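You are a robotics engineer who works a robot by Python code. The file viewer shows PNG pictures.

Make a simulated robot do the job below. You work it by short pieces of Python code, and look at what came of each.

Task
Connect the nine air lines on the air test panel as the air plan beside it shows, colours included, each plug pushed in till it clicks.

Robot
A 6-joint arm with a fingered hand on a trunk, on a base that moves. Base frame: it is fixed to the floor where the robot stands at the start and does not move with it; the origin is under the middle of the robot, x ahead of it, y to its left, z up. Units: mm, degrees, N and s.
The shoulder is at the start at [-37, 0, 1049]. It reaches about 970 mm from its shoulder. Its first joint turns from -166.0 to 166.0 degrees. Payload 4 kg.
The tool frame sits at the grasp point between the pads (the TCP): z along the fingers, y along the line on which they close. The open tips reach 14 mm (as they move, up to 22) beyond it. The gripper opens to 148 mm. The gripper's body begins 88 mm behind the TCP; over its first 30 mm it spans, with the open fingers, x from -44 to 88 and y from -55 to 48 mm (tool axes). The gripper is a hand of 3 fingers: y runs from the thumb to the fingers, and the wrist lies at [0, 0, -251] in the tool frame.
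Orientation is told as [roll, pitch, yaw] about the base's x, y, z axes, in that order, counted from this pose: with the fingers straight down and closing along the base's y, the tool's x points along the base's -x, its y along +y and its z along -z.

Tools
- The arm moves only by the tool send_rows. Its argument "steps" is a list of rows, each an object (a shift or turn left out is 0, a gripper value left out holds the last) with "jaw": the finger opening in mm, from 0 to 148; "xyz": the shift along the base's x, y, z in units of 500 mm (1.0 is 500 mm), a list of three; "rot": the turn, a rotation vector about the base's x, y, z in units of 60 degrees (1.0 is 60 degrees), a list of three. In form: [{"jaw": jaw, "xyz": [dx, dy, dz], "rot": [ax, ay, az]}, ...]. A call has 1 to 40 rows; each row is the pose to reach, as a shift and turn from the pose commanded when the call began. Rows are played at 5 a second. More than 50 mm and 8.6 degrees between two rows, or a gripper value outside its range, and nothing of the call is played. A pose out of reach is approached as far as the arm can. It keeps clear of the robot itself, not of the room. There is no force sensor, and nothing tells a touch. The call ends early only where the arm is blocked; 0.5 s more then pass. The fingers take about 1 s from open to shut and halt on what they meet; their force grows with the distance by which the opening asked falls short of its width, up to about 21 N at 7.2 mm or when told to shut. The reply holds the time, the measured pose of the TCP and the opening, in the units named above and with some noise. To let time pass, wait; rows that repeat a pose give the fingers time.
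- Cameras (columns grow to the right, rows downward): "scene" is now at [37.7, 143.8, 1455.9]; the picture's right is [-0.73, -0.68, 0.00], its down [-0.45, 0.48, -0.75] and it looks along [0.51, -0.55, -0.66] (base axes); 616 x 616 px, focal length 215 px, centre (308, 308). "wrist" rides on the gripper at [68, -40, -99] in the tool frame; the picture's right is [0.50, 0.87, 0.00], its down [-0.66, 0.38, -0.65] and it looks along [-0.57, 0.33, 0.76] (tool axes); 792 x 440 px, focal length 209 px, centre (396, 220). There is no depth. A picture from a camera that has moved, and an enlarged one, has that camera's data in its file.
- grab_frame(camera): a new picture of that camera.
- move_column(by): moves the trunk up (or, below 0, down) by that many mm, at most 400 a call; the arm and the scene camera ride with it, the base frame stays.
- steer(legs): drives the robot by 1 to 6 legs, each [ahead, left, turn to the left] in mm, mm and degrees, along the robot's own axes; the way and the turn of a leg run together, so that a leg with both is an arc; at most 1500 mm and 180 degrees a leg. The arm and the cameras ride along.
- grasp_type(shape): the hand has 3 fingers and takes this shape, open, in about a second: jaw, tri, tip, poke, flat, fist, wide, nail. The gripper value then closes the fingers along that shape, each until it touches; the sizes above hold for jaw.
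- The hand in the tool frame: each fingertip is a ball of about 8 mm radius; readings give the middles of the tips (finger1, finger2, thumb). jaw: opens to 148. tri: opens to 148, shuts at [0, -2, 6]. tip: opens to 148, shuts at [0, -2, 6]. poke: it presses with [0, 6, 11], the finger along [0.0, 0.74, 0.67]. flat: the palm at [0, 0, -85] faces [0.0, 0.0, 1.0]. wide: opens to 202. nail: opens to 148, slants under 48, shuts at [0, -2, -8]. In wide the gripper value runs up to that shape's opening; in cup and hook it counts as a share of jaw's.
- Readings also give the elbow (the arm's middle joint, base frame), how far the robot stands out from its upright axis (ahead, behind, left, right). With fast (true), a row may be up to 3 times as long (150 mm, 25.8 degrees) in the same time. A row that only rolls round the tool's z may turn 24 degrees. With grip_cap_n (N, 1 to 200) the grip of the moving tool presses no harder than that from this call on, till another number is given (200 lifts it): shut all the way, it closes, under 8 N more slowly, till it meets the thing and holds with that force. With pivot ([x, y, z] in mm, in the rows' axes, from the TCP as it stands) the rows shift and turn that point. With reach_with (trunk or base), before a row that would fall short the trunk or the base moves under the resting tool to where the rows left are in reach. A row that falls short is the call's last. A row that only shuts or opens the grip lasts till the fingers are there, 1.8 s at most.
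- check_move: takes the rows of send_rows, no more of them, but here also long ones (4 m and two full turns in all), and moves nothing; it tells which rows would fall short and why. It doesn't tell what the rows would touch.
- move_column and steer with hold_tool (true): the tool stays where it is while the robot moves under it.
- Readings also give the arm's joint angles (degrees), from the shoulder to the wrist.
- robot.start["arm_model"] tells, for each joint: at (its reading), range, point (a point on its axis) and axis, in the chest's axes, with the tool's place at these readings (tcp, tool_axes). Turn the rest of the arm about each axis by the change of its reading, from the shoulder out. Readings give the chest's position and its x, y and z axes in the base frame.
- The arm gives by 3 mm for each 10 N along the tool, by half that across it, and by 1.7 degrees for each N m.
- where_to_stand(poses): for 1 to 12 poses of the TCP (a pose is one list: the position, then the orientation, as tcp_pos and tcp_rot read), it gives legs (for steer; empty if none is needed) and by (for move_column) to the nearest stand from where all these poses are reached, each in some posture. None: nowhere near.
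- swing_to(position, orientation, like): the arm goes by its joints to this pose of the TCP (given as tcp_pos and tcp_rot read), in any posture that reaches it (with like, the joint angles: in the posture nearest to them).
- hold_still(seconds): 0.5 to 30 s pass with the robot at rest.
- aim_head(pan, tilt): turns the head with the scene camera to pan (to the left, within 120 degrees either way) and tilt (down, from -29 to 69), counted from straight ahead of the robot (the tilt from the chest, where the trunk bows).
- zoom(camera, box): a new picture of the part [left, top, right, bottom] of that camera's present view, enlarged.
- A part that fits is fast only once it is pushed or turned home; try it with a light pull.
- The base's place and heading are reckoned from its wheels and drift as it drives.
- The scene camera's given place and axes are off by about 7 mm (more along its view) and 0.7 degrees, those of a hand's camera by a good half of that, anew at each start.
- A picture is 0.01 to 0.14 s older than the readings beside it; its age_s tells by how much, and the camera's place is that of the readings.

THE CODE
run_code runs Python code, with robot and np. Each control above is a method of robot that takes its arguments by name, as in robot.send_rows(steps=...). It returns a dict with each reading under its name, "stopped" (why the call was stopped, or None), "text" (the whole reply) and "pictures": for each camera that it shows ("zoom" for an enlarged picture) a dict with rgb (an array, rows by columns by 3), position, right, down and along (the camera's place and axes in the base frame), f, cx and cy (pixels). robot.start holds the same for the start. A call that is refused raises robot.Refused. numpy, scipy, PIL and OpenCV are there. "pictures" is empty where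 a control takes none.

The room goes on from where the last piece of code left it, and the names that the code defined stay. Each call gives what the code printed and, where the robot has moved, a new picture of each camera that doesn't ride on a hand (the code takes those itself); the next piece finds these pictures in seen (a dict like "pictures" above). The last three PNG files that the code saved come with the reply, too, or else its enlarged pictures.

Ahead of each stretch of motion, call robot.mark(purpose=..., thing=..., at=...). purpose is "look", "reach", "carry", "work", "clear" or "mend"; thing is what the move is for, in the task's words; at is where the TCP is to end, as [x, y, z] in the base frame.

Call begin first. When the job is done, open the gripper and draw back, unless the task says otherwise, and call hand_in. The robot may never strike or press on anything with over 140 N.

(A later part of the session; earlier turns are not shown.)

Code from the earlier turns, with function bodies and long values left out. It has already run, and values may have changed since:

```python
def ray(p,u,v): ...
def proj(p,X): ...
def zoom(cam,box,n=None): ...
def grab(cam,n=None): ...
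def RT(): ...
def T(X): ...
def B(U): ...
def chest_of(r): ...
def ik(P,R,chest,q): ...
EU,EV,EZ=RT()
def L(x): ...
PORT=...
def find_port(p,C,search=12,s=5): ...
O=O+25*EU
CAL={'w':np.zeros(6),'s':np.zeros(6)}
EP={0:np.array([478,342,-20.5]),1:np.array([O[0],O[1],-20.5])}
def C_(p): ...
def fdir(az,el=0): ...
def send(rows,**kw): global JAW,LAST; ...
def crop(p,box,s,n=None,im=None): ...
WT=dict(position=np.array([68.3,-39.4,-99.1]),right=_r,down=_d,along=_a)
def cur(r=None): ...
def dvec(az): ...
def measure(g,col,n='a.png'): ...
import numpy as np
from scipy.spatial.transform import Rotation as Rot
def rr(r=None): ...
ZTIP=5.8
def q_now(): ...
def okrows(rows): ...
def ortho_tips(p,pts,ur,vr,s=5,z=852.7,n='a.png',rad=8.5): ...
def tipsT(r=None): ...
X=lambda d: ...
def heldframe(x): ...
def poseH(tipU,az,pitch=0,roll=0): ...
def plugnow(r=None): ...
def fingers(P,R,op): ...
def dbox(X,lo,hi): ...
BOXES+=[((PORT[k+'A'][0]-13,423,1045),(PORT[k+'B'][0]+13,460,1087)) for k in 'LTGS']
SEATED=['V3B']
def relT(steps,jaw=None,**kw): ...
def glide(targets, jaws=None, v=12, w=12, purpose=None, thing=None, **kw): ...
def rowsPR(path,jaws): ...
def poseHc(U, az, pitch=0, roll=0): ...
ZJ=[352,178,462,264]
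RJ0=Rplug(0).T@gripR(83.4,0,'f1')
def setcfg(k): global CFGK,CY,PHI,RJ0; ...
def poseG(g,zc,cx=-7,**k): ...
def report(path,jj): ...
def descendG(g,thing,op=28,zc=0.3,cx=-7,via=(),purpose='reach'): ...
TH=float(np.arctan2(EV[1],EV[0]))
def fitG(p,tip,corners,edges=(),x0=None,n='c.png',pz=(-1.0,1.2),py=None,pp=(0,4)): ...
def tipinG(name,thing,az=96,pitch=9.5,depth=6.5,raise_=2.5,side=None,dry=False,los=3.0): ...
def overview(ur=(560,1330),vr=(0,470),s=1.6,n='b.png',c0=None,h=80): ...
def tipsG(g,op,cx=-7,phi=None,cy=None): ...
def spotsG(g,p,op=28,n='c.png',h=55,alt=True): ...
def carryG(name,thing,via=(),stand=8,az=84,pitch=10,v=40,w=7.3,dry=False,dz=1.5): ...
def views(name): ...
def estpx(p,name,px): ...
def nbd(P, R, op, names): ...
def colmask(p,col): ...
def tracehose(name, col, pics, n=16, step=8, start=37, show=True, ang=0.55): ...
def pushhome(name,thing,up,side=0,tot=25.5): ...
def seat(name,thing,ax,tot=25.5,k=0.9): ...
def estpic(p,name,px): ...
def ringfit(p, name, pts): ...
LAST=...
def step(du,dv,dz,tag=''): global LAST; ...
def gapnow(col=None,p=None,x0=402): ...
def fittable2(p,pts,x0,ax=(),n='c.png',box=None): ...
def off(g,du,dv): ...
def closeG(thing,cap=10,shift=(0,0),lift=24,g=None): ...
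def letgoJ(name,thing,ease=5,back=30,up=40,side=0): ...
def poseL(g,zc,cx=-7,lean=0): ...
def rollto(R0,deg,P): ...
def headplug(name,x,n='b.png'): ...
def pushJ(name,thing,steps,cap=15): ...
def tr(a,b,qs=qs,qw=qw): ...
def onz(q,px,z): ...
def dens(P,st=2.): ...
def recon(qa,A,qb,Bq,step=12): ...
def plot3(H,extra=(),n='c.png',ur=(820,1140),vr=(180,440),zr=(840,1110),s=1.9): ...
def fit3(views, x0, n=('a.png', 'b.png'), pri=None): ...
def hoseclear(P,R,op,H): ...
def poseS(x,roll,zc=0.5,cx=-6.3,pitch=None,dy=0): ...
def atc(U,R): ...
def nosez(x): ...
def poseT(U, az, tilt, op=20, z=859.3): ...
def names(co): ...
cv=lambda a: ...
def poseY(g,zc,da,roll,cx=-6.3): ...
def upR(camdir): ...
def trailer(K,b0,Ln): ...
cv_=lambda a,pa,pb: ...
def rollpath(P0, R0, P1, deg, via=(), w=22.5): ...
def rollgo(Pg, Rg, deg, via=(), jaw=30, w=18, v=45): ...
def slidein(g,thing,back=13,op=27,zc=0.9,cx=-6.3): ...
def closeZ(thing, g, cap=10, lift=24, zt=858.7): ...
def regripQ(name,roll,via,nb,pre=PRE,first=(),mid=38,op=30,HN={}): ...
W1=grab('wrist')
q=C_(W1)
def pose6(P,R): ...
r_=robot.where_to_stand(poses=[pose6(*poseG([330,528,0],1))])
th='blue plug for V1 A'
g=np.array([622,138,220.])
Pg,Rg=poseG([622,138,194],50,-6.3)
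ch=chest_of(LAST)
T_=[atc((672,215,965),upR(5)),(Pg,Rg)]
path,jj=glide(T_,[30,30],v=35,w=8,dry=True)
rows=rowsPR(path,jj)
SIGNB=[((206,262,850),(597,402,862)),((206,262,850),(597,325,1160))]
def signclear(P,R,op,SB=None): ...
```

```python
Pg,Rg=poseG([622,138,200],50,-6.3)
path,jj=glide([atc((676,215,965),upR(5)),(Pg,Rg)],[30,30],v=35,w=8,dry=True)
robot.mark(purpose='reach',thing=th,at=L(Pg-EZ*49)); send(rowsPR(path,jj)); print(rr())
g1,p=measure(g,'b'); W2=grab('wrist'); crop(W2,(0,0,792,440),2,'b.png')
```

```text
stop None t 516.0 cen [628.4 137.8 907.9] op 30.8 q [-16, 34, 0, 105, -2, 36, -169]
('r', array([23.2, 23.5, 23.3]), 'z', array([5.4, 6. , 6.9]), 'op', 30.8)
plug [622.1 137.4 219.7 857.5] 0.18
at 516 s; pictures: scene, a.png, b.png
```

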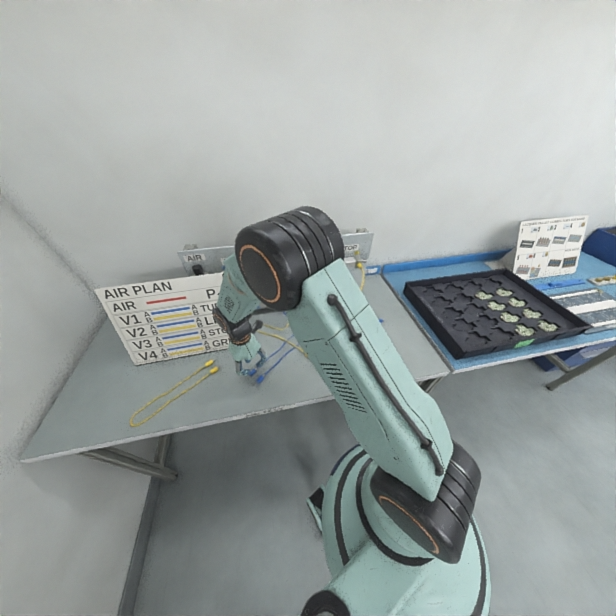

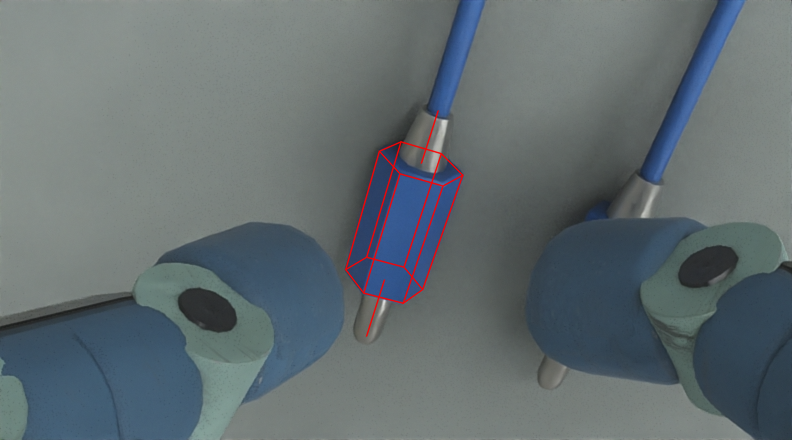

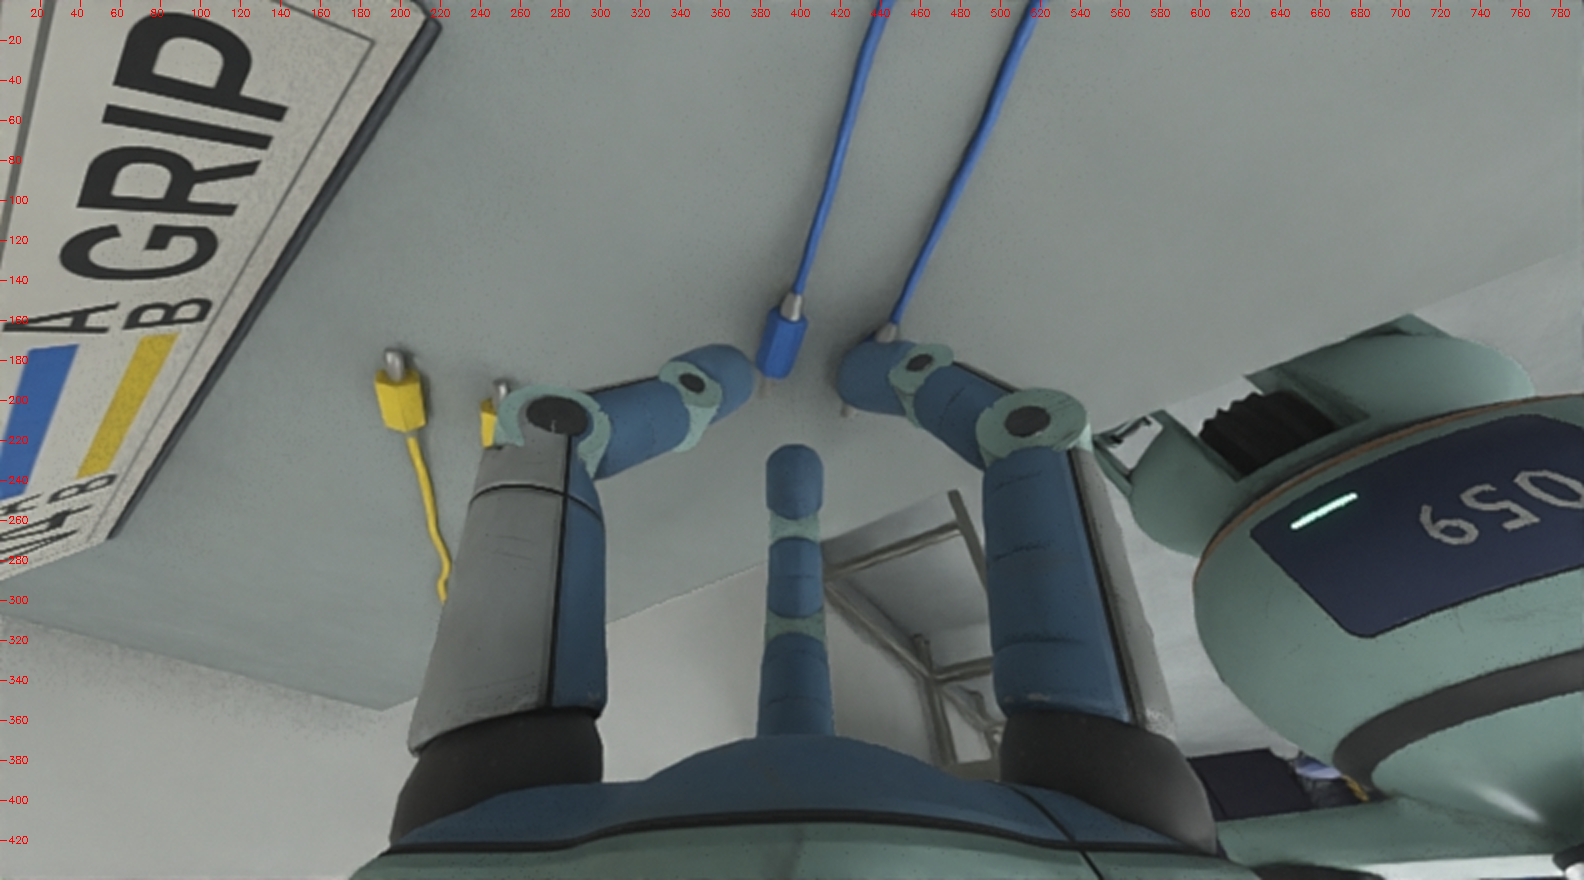

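```python
q=C_(W2); cx_=T(LAST['chest position']); print(cx_.round(0),T(q['position']).round(0))
for a in ((597,292),(612,257),(660,222),(720,200),(790,197),(610,335),(645,370),(690,400),(566,250),(585,273),(547,218),(580,205),(625,187),(705,158),(760,185),(606,410),(700,398),(610,432)):
    o,d=ray(q,*a); o=T(o); d=RT()@d; t=((cx_-o)[:2]@d[:2])/(d[:2]@d[:2]); Xc=o+d*t; print(a,'r',np.linalg.norm((Xc-cx_)[:2]).round(0),'at',Xc.round(0))
zoom('wrist',[500,130,792,440],'a.png')
```

```text
[ 929. -294. 1162.] [ 670.  204. 1014.]
(597, 292) r 137.0 at [ 796. -326.  798.]
(612, 257) r 76.0 at [ 857. -320.  743.]
(660, 222) r 18.0 at [ 945. -285.  723.]
(720, 200) r 87.0 at [ 999. -243.  744.]
(790, 197) r 122.0 at [1022. -215.  788.]
(610, 335) r 163.0 at [ 769. -324.  872.]
(645, 370) r 153.0 at [ 779. -325.  924.]
(690, 400) r 132.0 at [ 801. -326.  961.]
(566, 250) r 132.0 at [ 801. -326.  692.]
(585, 273) r 132.0 at [ 801. -326.  756.]
(547, 218) r 118.0 at [ 815. -325.  586.]
(580, 205) r 45.0 at [ 887. -312.  596.]
(625, 187) r 35.0 at [ 959. -276.  624.]
(705, 158) r 129.0 at [1027. -210.  682.]
(760, 185) r 122.0 at [1023. -215.  758.]
(606, 410) r 227.0 at [ 702. -308.  966.]
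(700, 398) r 121.0 at [ 812. -325.  960.]
(610, 432) r 237.0 at [ 692. -304.  988.]
at 516 s; pictures: a.png
```

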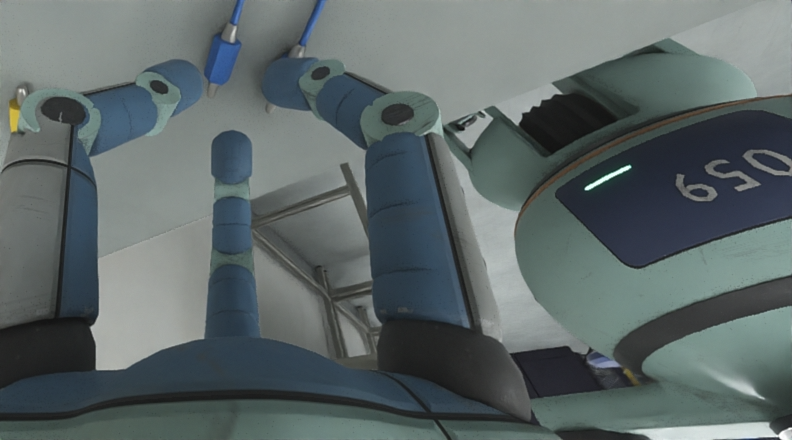

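```python
robot.mark(purpose='reach',thing=th,at=L(cur()[0]))
r=robot.steer(legs=[[0,0,-22]],hold_tool=True); LAST=r; print(r['text'][:200]); print(rr(),r['robot x, y, heading'])
g1b,p=measure(g1,'b'); print(g1b-g1)
S=grab('scene'); 
def portcheck(names=None):
    S=grab('scene'); out=[]
    for n in names or [k for k in PORT if k not in SEATED]:
        c=proj(C_(S),B(PORT[n]))
        if not (30<c[0]<586 and 30<c[1]<586): continue
        p=zoom('scene',[c[0]-26,c[1]-26,c[0]+26,c[1]+26]); X_,px,c1,c2=find_port(C_(p),B(PORT[n]),14); print(n,(T(X_)-PORT[n]).round(1),round(c1,2),round(c2,2))
portcheck()
```

```text
t: 519.5
tcp_pos: [388.2, -303.3, 914.0]
tcp_rot: [0.1, 0.2, 95.7]
opening: 30.7
shape: jaw
fingertips: [[19.7, 12.3, 5.4], [-19.8, 11.2, 6.1], [0.6, -23.3, 6.9]]
joint angles: [-37.1, 35.0, 0.0, 105.
('r', array([23.2, 22.7, 23.3]), 'z', array([5.4, 6.1, 6.9]), 'op', 30.7) [-77.9, -434.4, -21.9]
plug [623.7 139.1 219.5 857.5] 0.17
[ 1.6  1.7 -0.2]
P [ 12.6   0.  -14. ] 0.07 0.12
V1A [-5.4  0.  -0.8] 0.09 0.12
V1B [-7.   0.   0.5] 0.13 0.16
LA [-5.4  0.  -7.9] 0.13 0.09
LB [ 5.4 -0.  14. ] 0.06 0.09
TA [10.4 -0.   6.7] 0.03 0.15
TB [ 1.1 -0.   1.6] 0.09 0.08
at 519 s; pictures: scene, a.png
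```

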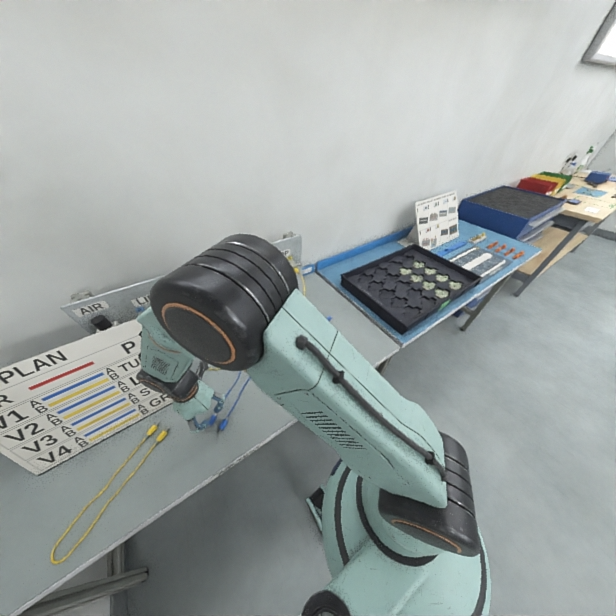

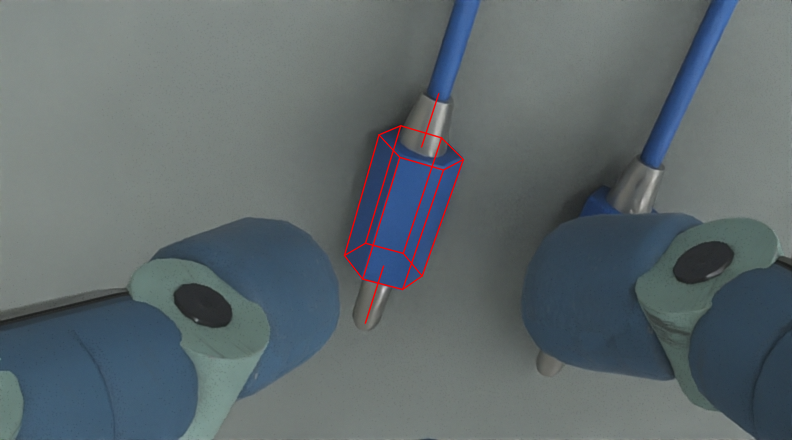

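```python
O=O+RT().T@np.r_[(g1b-g1)[:2],0]; g1=np.r_[g1[:2],g1b[2]]
spotsG(g1,p,27); descendG(g1,th,op=27,zc=0.9,cx=-6.3); g2,p=measure(g1,'b')
```

```text
6 rows {'panel': 227.4, 'cam': 192.6, 'seated': 99.0, 'table': 0.1} q [ -37.   36.  105.   -6.   30. -187.] [ -36.   41.  106.   -5.   35. -170.] end [ -36.   41.  105.   -6.   30. -186.]
stop None t 520.4 cen [626.8 135.  899.6] op 28.0 q [-38, 36, 0, 106, -8, 34, -173]
('r', array([22.4, 20.9, 22.5]), 'z', array([6.2, 5.4, 6.7]), 'op', 28.0) [898.8 898.7 898. ]
plug [623.2 137.5 220.1 857.5] 0.38
at 520 s; pictures: scene, c.png, a.png
```

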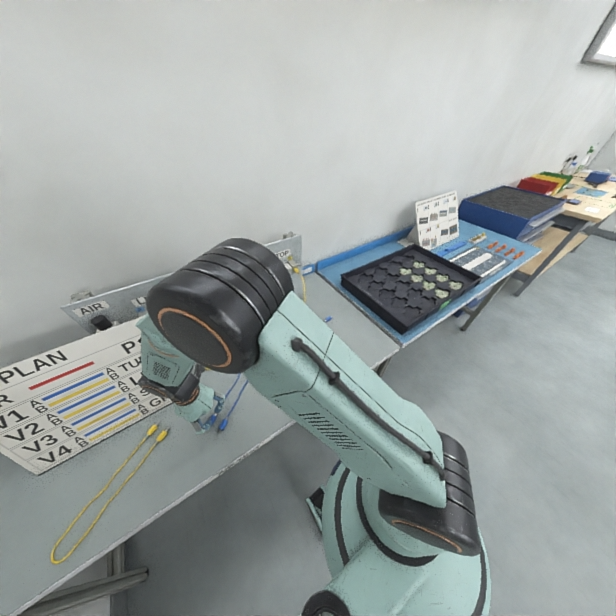

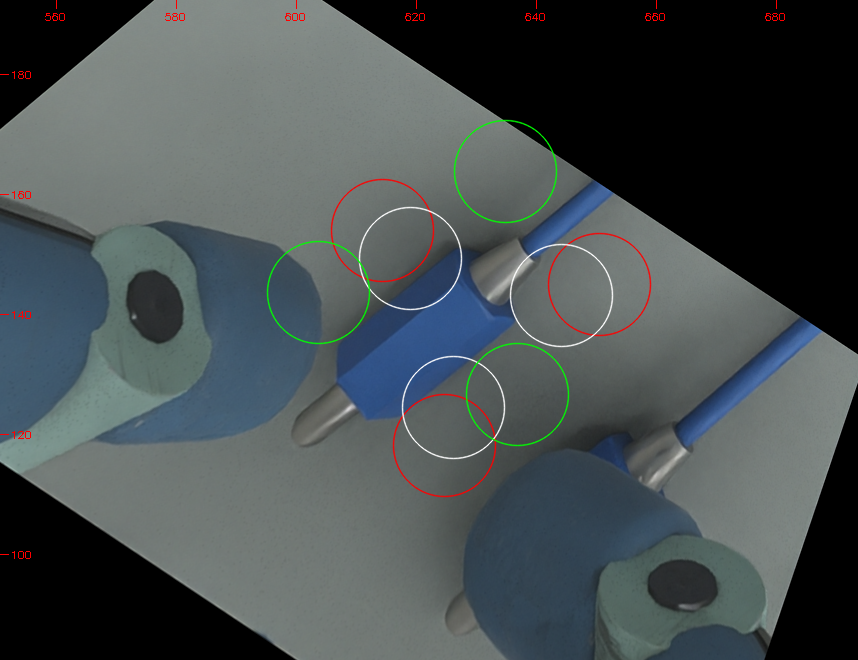

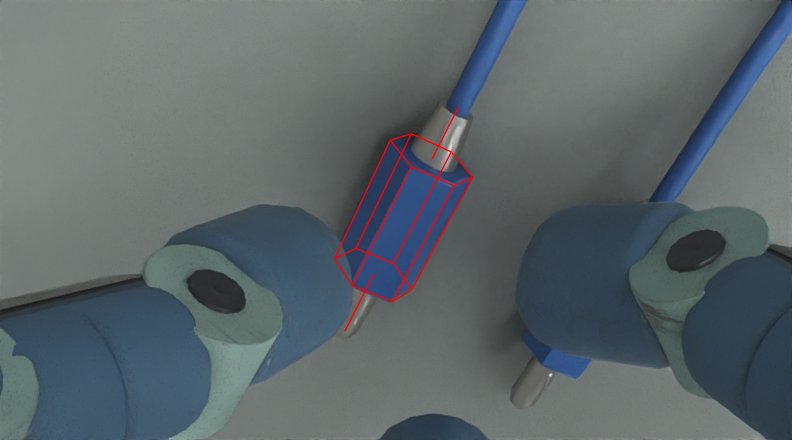

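```python
print(LAST['text'][-400:])
ch=chest_of(LAST); gh=np.array([g1[0],g1[1],204.])+np.r_[dvec(310)*1.3,0]
P,R=poseG(gh,0.9,-6.0); print(ik(P,R,ch,q_now())[0].round(1),ik(P+EZ*20,R,ch,q_now())[0].round(1))
ortho_tips(p,[(t,(255,0,0)) for t in tipsG(gh,33,-6.0)]+[(t,(255,255,255)) for t in tipsG(gh,14,-6.0)],(570,690),(90,190),6,z=857,n='c.png')
print(robot.check_move(steps=[dict(jaw=33)])['text'][:300])
```

```text
at the shoulder); short by 9.0 mm and 7.0 degrees)
joints allow a turn about the tool's z of: [340.0, 0.0]
trunk travel left (down, up): [-305.0, 11.0]
robot x, y, heading: [-77.9, -434.4, -21.9]
stands out: [484.0, 260.0, 361.0, 260.0]
chest position: [-119.6, -417.9, 1161.8]
chest axes: [[0.9229, -0.3745, -0.0896], [0.3761, 0.9266, 0.0001], [0.0829, -0.0338, 0.996]]
head pan, tilt: [-32.1, 44.9]
[ -36.2   40.8  105.8   -6.2   29.5 -170.6] [ -36.3   38.3  106.1   -5.8   31.6 -170.9]
every row is in reach
fingertips at the last pose, as now bent (base frame): [[382.0, -326.0, 899.0], [372.0, -290.0, 898.0], [409.0, -299.0, 898.0]]
at 520 s; pictures: scene, c.png
```

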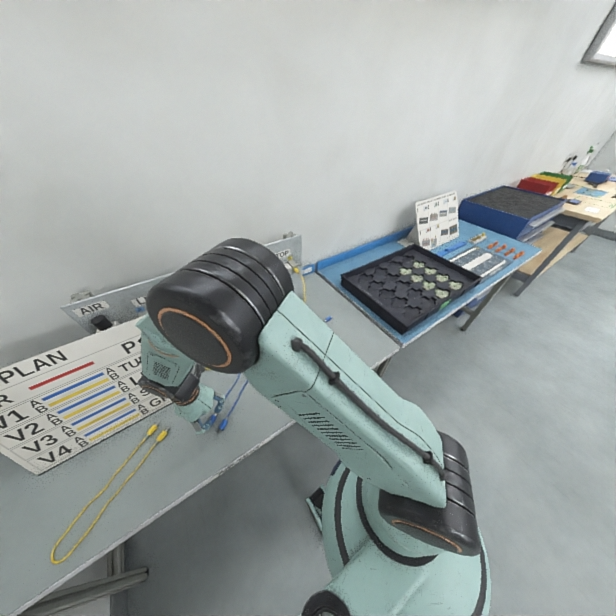

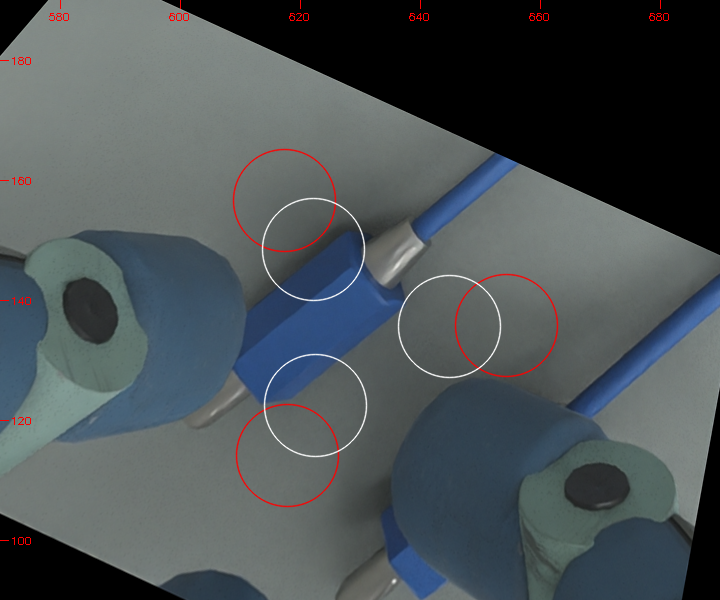

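```python
gh[2]=203.5; descendG(gh,th,op=33,zc=1.0,cx=-6.0); g2,p=measure(g1,'b'); print(tipsT().round(1))
```

```text
4 rows {'panel': 227.6, 'cam': 204.0, 'seated': 99.0, 'table': 0.2} q [ -37.   37.  106.   -7.   29. -172.] [ -36.   41.  106.   -6.   33. -170.] end [ -36.   41.  106.   -6.   29. -170.]
stop None t 521.6 cen [629.4 134.5 859.6] op 33.7 q [-37, 41, 0, 106, -7, 30, -169]
('r', array([24.3, 23.9, 24.9]), 'z', array([5.7, 5.8, 5.7]), 'op', 33.7) [859.1 858.6 858.9]
plug [622.2 137.3 220.2 857.5] 0.18
[[653.7 135.4 859.1]
 [617.2 113.9 858.6]
 [616.2 155.6 858.9]]
at 522 s; pictures: scene, a.png
```

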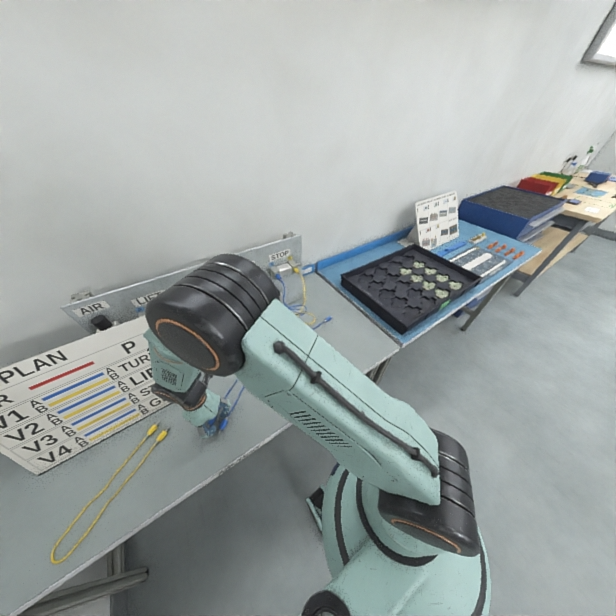

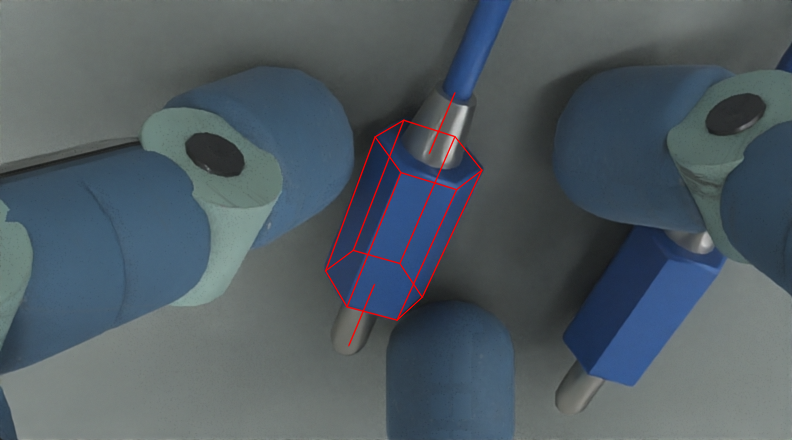

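```python
d=fdir(130)*1.0
send([dict(jaw=j,xyz=X(d*a)) for j,a in ((28,0.4),(23,0.8),(18,1),(3,1),(3,1))],grip_cap_n=10); print(rr(),tipsT()[:,2].round(1),[np.round(RJ0@(np.array(t)-[0,0,ZTIP]),1) for t in LAST['fingertips']])
p1=zoom('wrist',ZJ); crop(p1,(120,0,460,320),3,'a.png')
```

```text
stop None t 523.2 cen [628.2 135.  859.7] op 24.7 q [-37, 41, 0, 106, -8, 30, -169]
('r', array([12.6, 12.5, 17.7]), 'z', array([1.8, 1.9, 4.4]), 'op', 24.7) [863.  862.7 860.3] [array([-11.1,   6.1,   4. ]), array([8.6, 9.1, 3.9]), array([  2.1, -17.6,   1.4])]
at 523 s; pictures: scene, a.png
```

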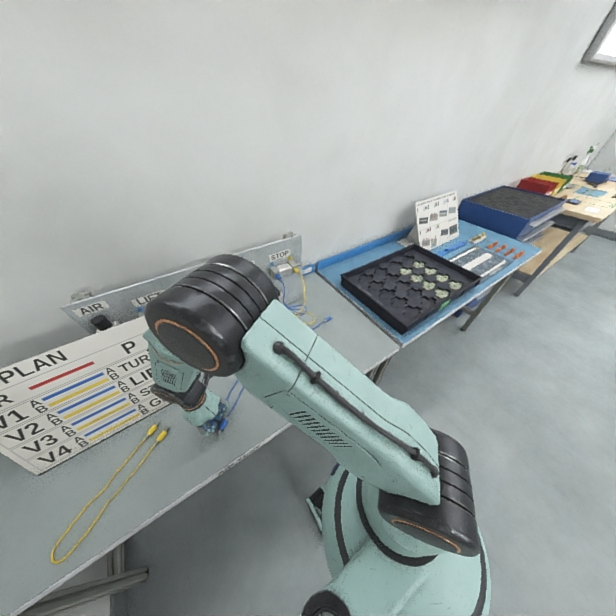

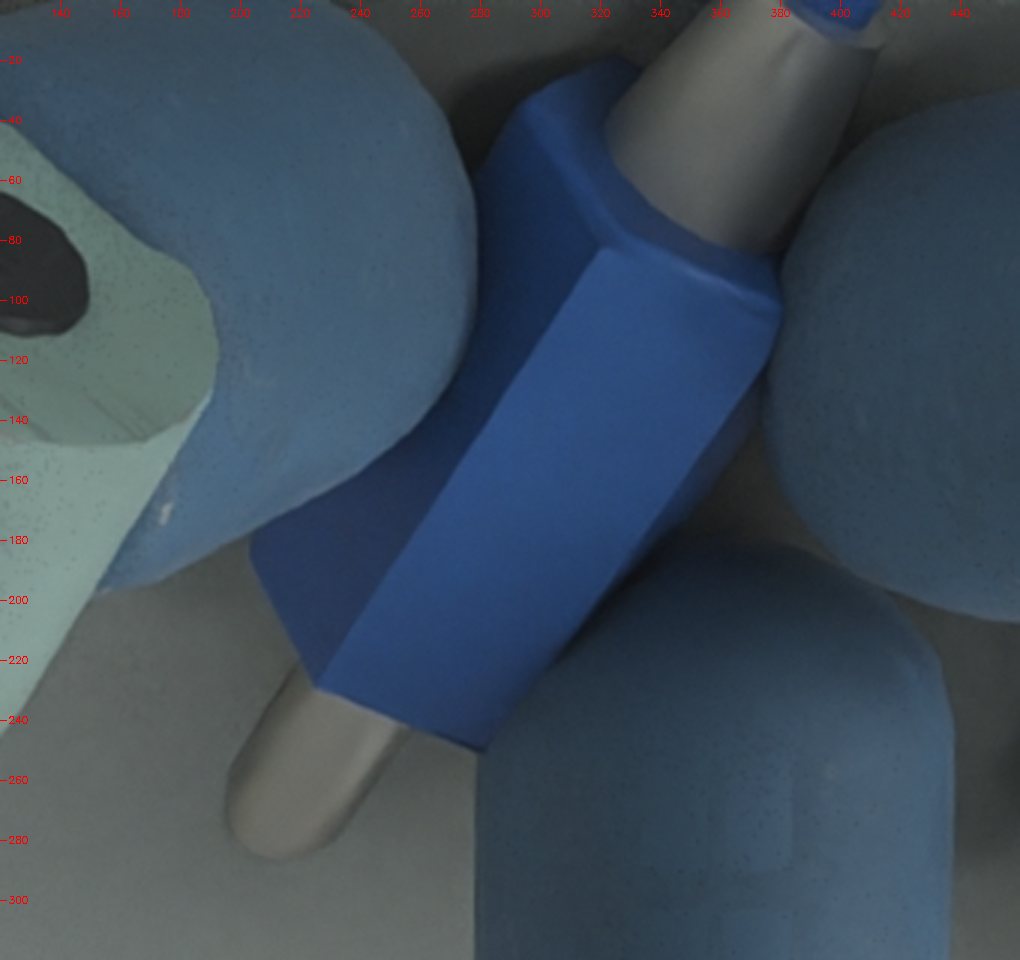

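```python
x=fitG(p1,(207,274),[(325,18),(294,34),(322,82),(381,102),(282,251),(225,229),(203,184)],pz=(-1,1.2),py=(-4,2),pp=(0,3))
```

```text
in hand [ 3.7 -3.8 -1.6  7.   2.6  1. ] tip [31.5 -0.4 -0.3] cost 22.4
at 523 s; pictures: c.png
```

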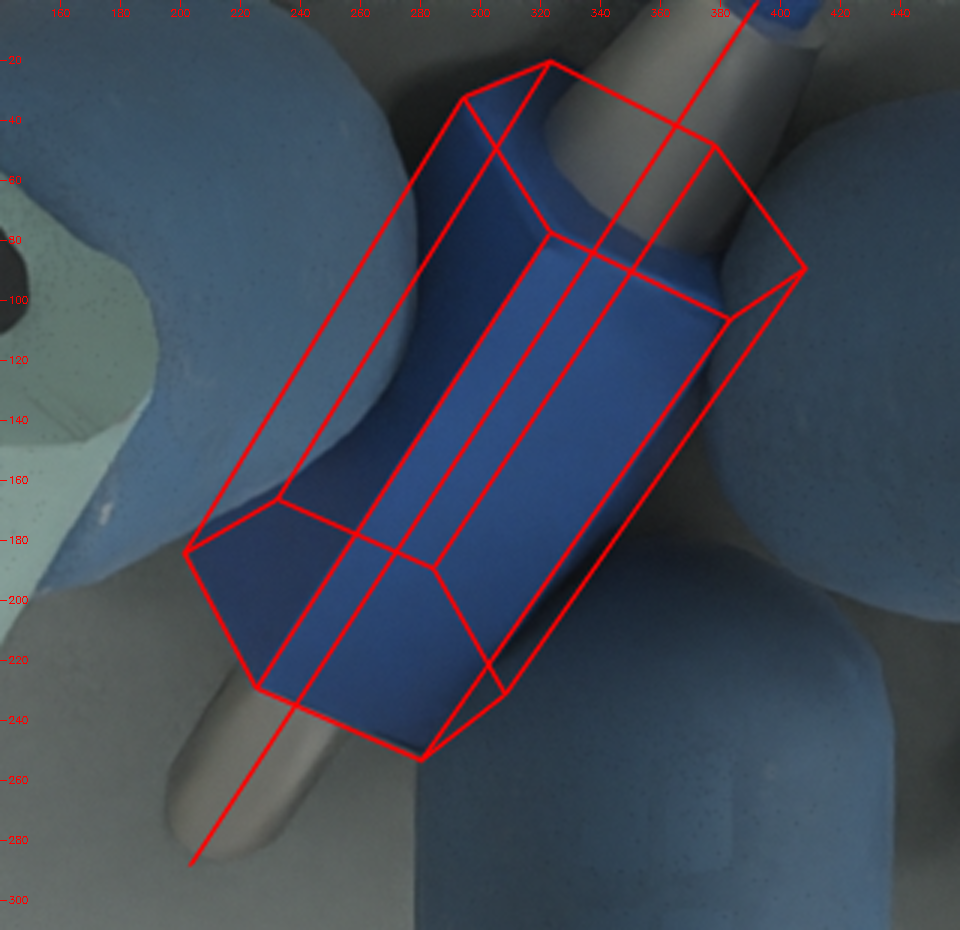

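```python
d=-fdir(208)*4.0
send([dict(jaw=24,xyz=X(d*0)),dict(jaw=27,xyz=X(d*0.5)),dict(jaw=27,xyz=X(d)),dict(jaw=3,xyz=X(d)),dict(jaw=3,xyz=X(d))],grip_cap_n=10); print(rr(),tipsT()[:,2].round(1))
robot.mark(purpose='carry',thing=th,at=L(cur()[0]+EZ*24))
relT([(0,0,z) for z in (1,2.3,4.5,9,17,24)],3); print(rr(),[np.round(RJ0@(np.array(t)-[0,0,ZTIP]),1) for t in LAST['fingertips']])
p2=zoom('wrist',ZJ); crop(p2,(120,0,460,320),3,'a.png')
```

```text
stop None t 525.0 cen [632.2 137.7 859.9] op 20.0 q [-36, 41, 0, 106, -7, 30, -170]
('r', array([13.5, 19.3, 20. ]), 'z', array([6.8, 5.7, 6.7]), 'op', 20.0) [858.2 859.1 858.2]
stop None t 526.7 cen [631.8 135.1 883.2] op 13.7 q [-36, 38, 0, 106, -7, 32, -170]
('r', array([ 7.6, 11.4, 15. ]), 'z', array([4.2, 4.3, 4.5]), 'op', 13.7) [array([-5.7,  5.1,  1.6]), array([8. , 8.2, 1.5]), array([  1.6, -14.9,   1.3])]
at 527 s; pictures: scene, a.png
```

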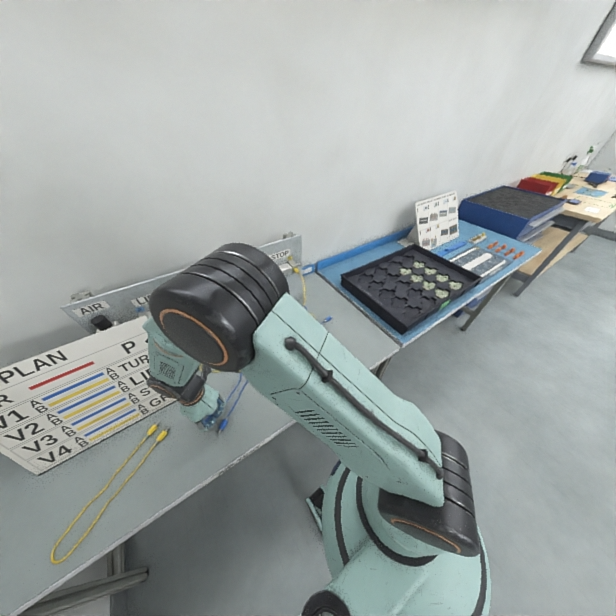

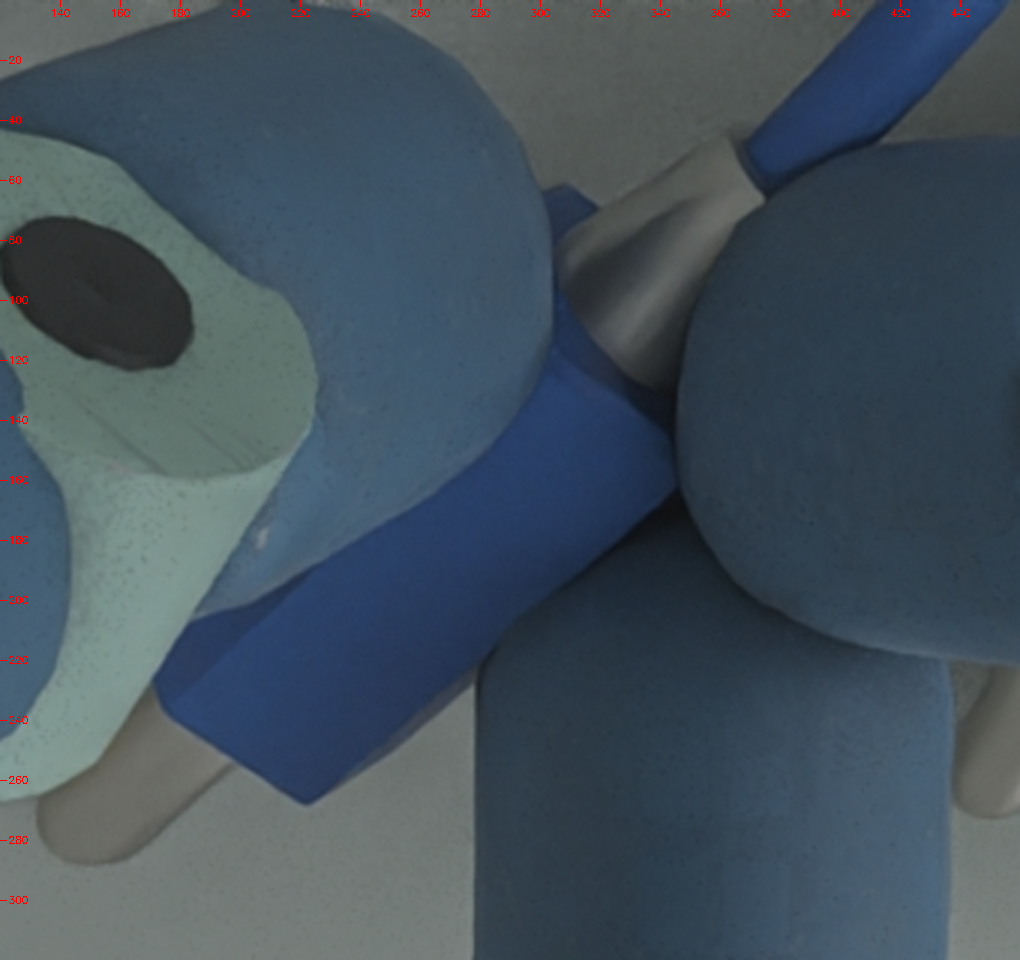

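```python
x=fitG(p2,(143,277),[(309,61),(303,118),(222,269),(174,236)],pz=(-1.8,1.2),py=(-3.7,1.2),pp=(0,4)); HT,HR=heldframe(x); print(plugnow())
def signclear(P,R,op,u1=597):
    # the sign as a leaning board and its foot plate
    F=fingers(P,R,op).reshape(-1,4); S_=np.r_[F,[np.r_[T(P+R@WT['position']),22]],[np.r_[T(P-R[:,2]*s),50] for s in (120,150,180,210,250)]]
    zz=np.clip(S_[:,2],850,1159); vv=266+(zz-850)*56/309; d=np.sqrt(np.maximum(S_[:,0]-u1,0)**2+np.maximum(np.abs(S_[:,1]-vv)-6,0)**2+(S_[:,2]-zz)**2)-S_[:,3]
    return int(min(d.min(),(dbox(S_[:,:3],(206,262,850),(u1,402,858))-S_[:,3]).min()))
via=[poseHc((625,160,898),172,3),poseHc((660,220,920),132,7),poseHc((674,305,930),103,9.5)]
carryG('V1A',th,via=via,az=96,pitch=9.5,stand=12,dry=True)
path,jj=glide(via+[poseH(PORT['V1A']+[2,-28,-3],96,9.5),poseH(PORT['V1A']+[0,8,2],96,9.5)],v=40,w=7.3,dry=True); print([signclear(a,b,12) for a,b in path])
```

```text
in hand [11.4 -4.4 -3.3 -6.7  2.5  3.2] tip [39.2 -7.6 -2.1] cost 9.0
(array([593. , 126.1, 879.8]), np.float64(-162.7), np.float64(1.8))
17 rows {'panel': 21.9, 'cam': 103.1, 'seated': 52.4, 'table': 27.1} q [ -36.   35.   62.   -7.   33. -166.] [-23.  54. 106.  -2.  53. -84.] end [-23.  54.  62.  -5.  53. -85.]
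tip v max 410.0
every row is in reach
fingertips at the last pose, as now bent (base frame): [[591.0, -419.0, 923.0], [604.0, -418.0, 925.0], [595.0, -440.0, 923.0]]
[83, 77, 73, 70, 69, 71, 76, 77, 72, 57, 40, 27, 24, 28, 23, 25, 30]
at 527 s; pictures: scene, c.png
```

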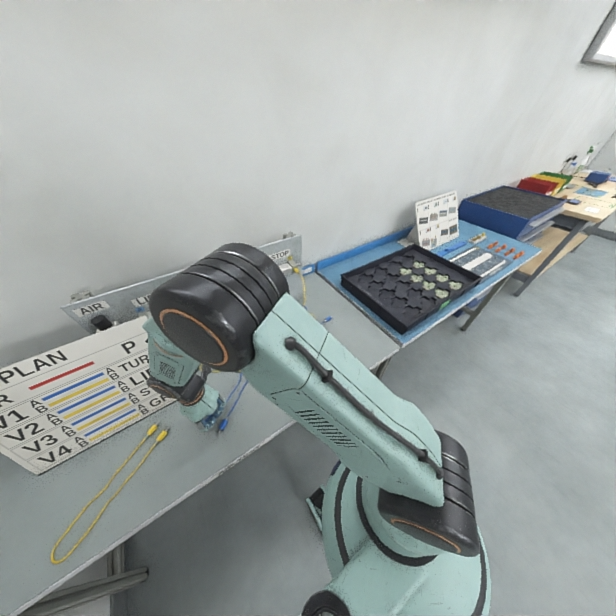

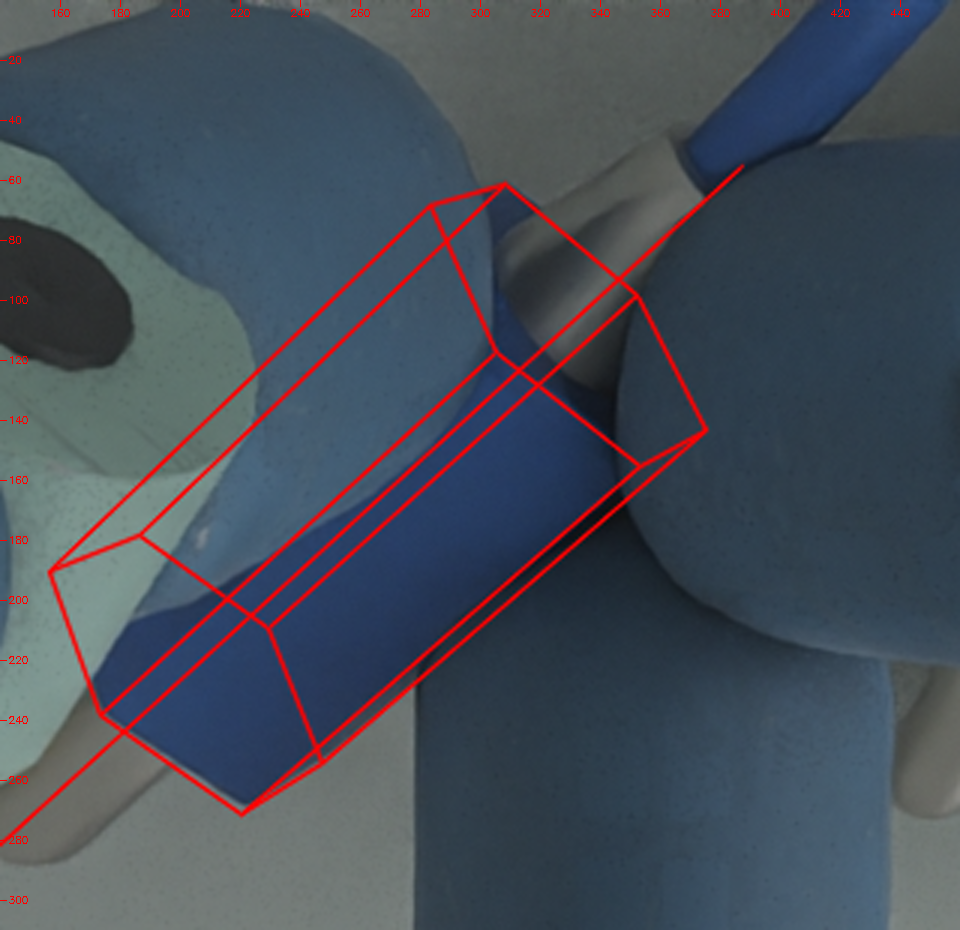

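```python
p3=carryG('V1A',th,via=via,az=94,pitch=7,stand=12); crop(p3,(60,0,460,380),2.5,'a.png'); W3=grab('wrist','c.png'); overview((450,1100),(0,470),1.5,'b.png',c0=[750,230,850],h=130)
```

```text
17 rows {'panel': 19.9, 'cam': 100.1, 'seated': 54.7, 'table': 27.1} q [ -36.   35.   58.   -7.   33. -166.] [-23.  56. 106.  -2.  58. -83.] end [-23.  56.  58.  -4.  58. -84.]
tip v max 410.0
stop None t 530.6 cen [665.3 372.1 924.9] op 12.5 q [-23, 56, 0, 58, -4, 57, -83]
('r', array([ 7.2,  9.8, 15.5]), 'z', array([3.6, 3.6, 5.8]), 'op', 12.5)
V1A [-1.6  0.  -0.4] 0.81 0.68
V1B [ 2.8 -0.   5.7] 0.2 0.19
P [0.6 0.  6. ] 0.01 0.09
fix (table axes) [ 0.8  0.4 -0. ] [-0.  0. -0.] cost 0.1
(array([666.2, 412.1, 925.7]), np.float64(93.7), np.float64(7.5))
at 531 s; pictures: scene, a.png, c.png, b.png
```

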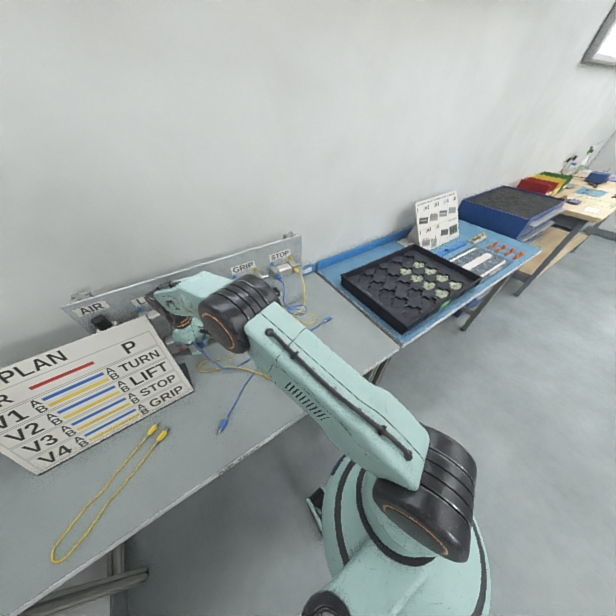

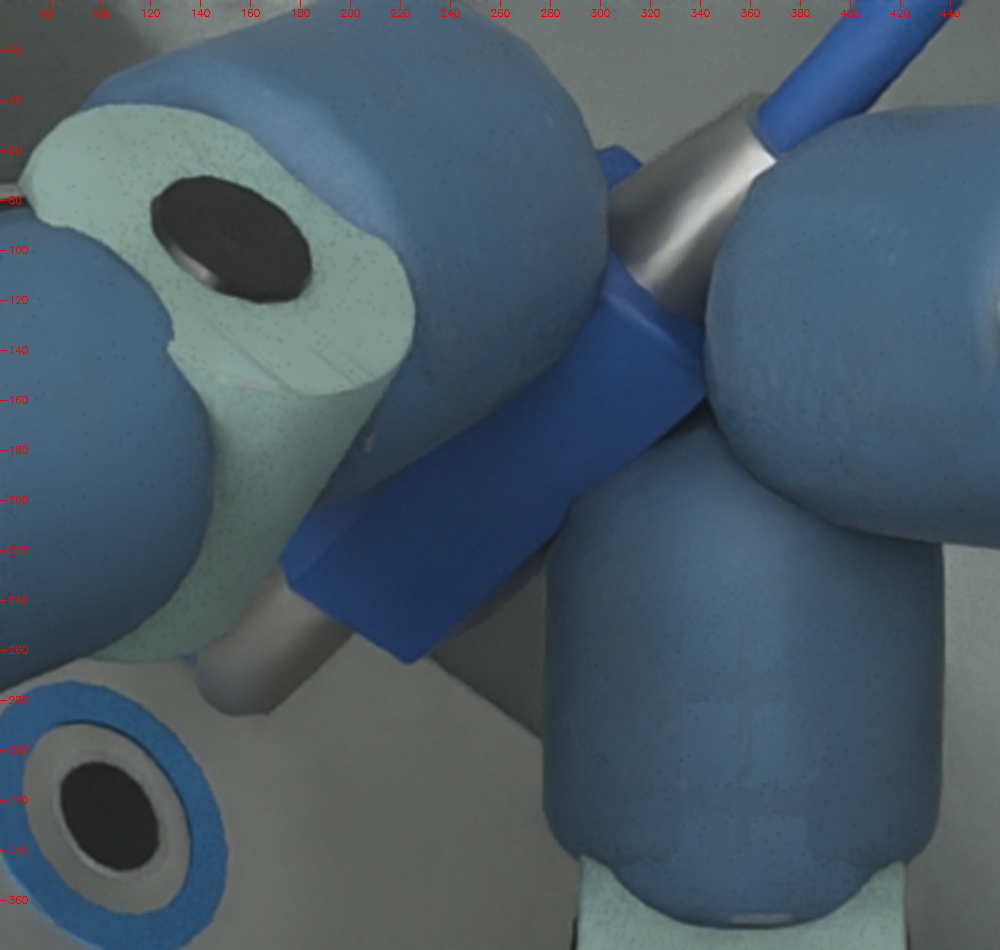

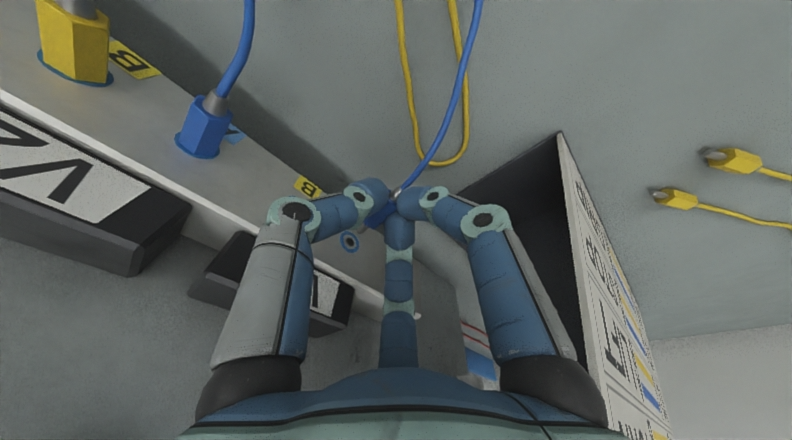

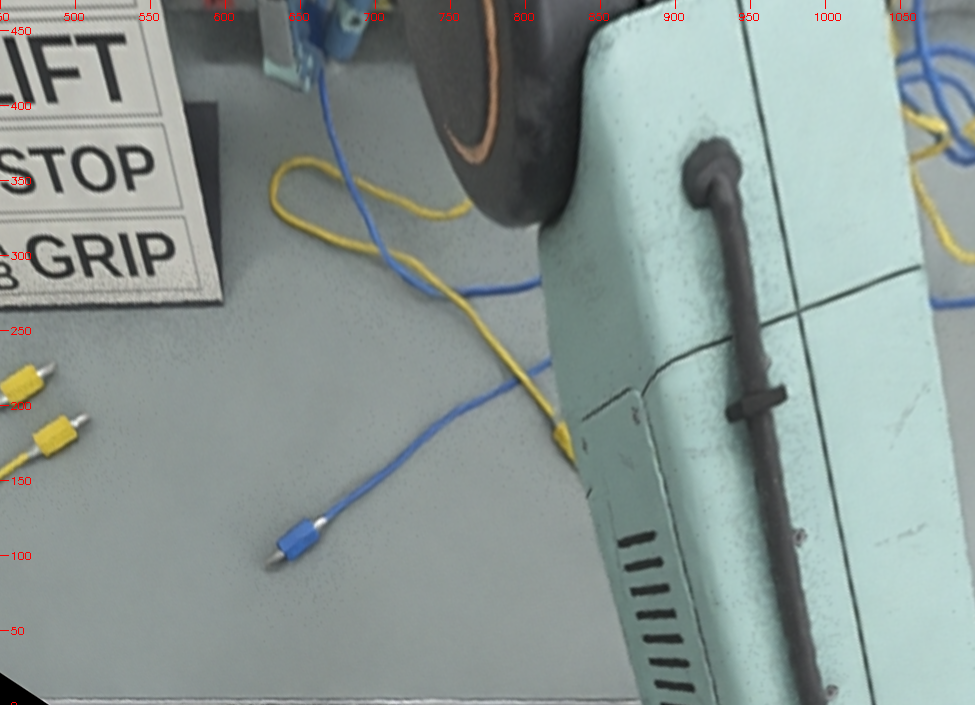

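```python
x=fitG(p3,(149,276),[(306,58),(299,115),(224,266),(175,234)],pz=(-2.2,1.2),py=(-3.7,1.2),pp=(0,4)); HT,HR=heldframe(x); print(plugnow())
tipinG('V1A',th,az=94,pitch=6,depth=9,raise_=2.5,dry=True)
tipinG('V1A',th,az=94,pitch=6,depth=9,raise_=2.5,los=3.8); pw=zoom('wrist',[335,180,445,255]); crop(pw,(150,0,510,360),2.7,'a.png')
```

```text
in hand [11.6 -4.3 -4.1 -4.9  1.9  3.6] tip [39.5 -6.7 -3.2] cost 8.6
(array([665.2, 412.3, 924.7]), np.float64(95.5), np.float64(6.9))
sight [-0.4  0.7 -0.7] (np.float64(5.3), np.float64(1.1), np.float64(8.3)) from [ 1.7 -9.7 -1.4]
sight [-0.4  0.7 -0.7] (np.float64(5.3), np.float64(1.1), np.float64(8.3)) from [ 1.7 -9.7 -1.4]
stop None t 532.5 cen [659.8 389.3 929.7] op 11.6 q [-23, 60, 0, 48, -4, 63, -82]
('r', array([ 7.7,  9.8, 15.5]), 'z', array([4.1, 3.6, 5.8]), 'op', 11.6) (array([660.3, 429.5, 928.5]), np.float64(94.1), np.float64(5.9))
at 533 s; pictures: scene, c.png, a.png
```

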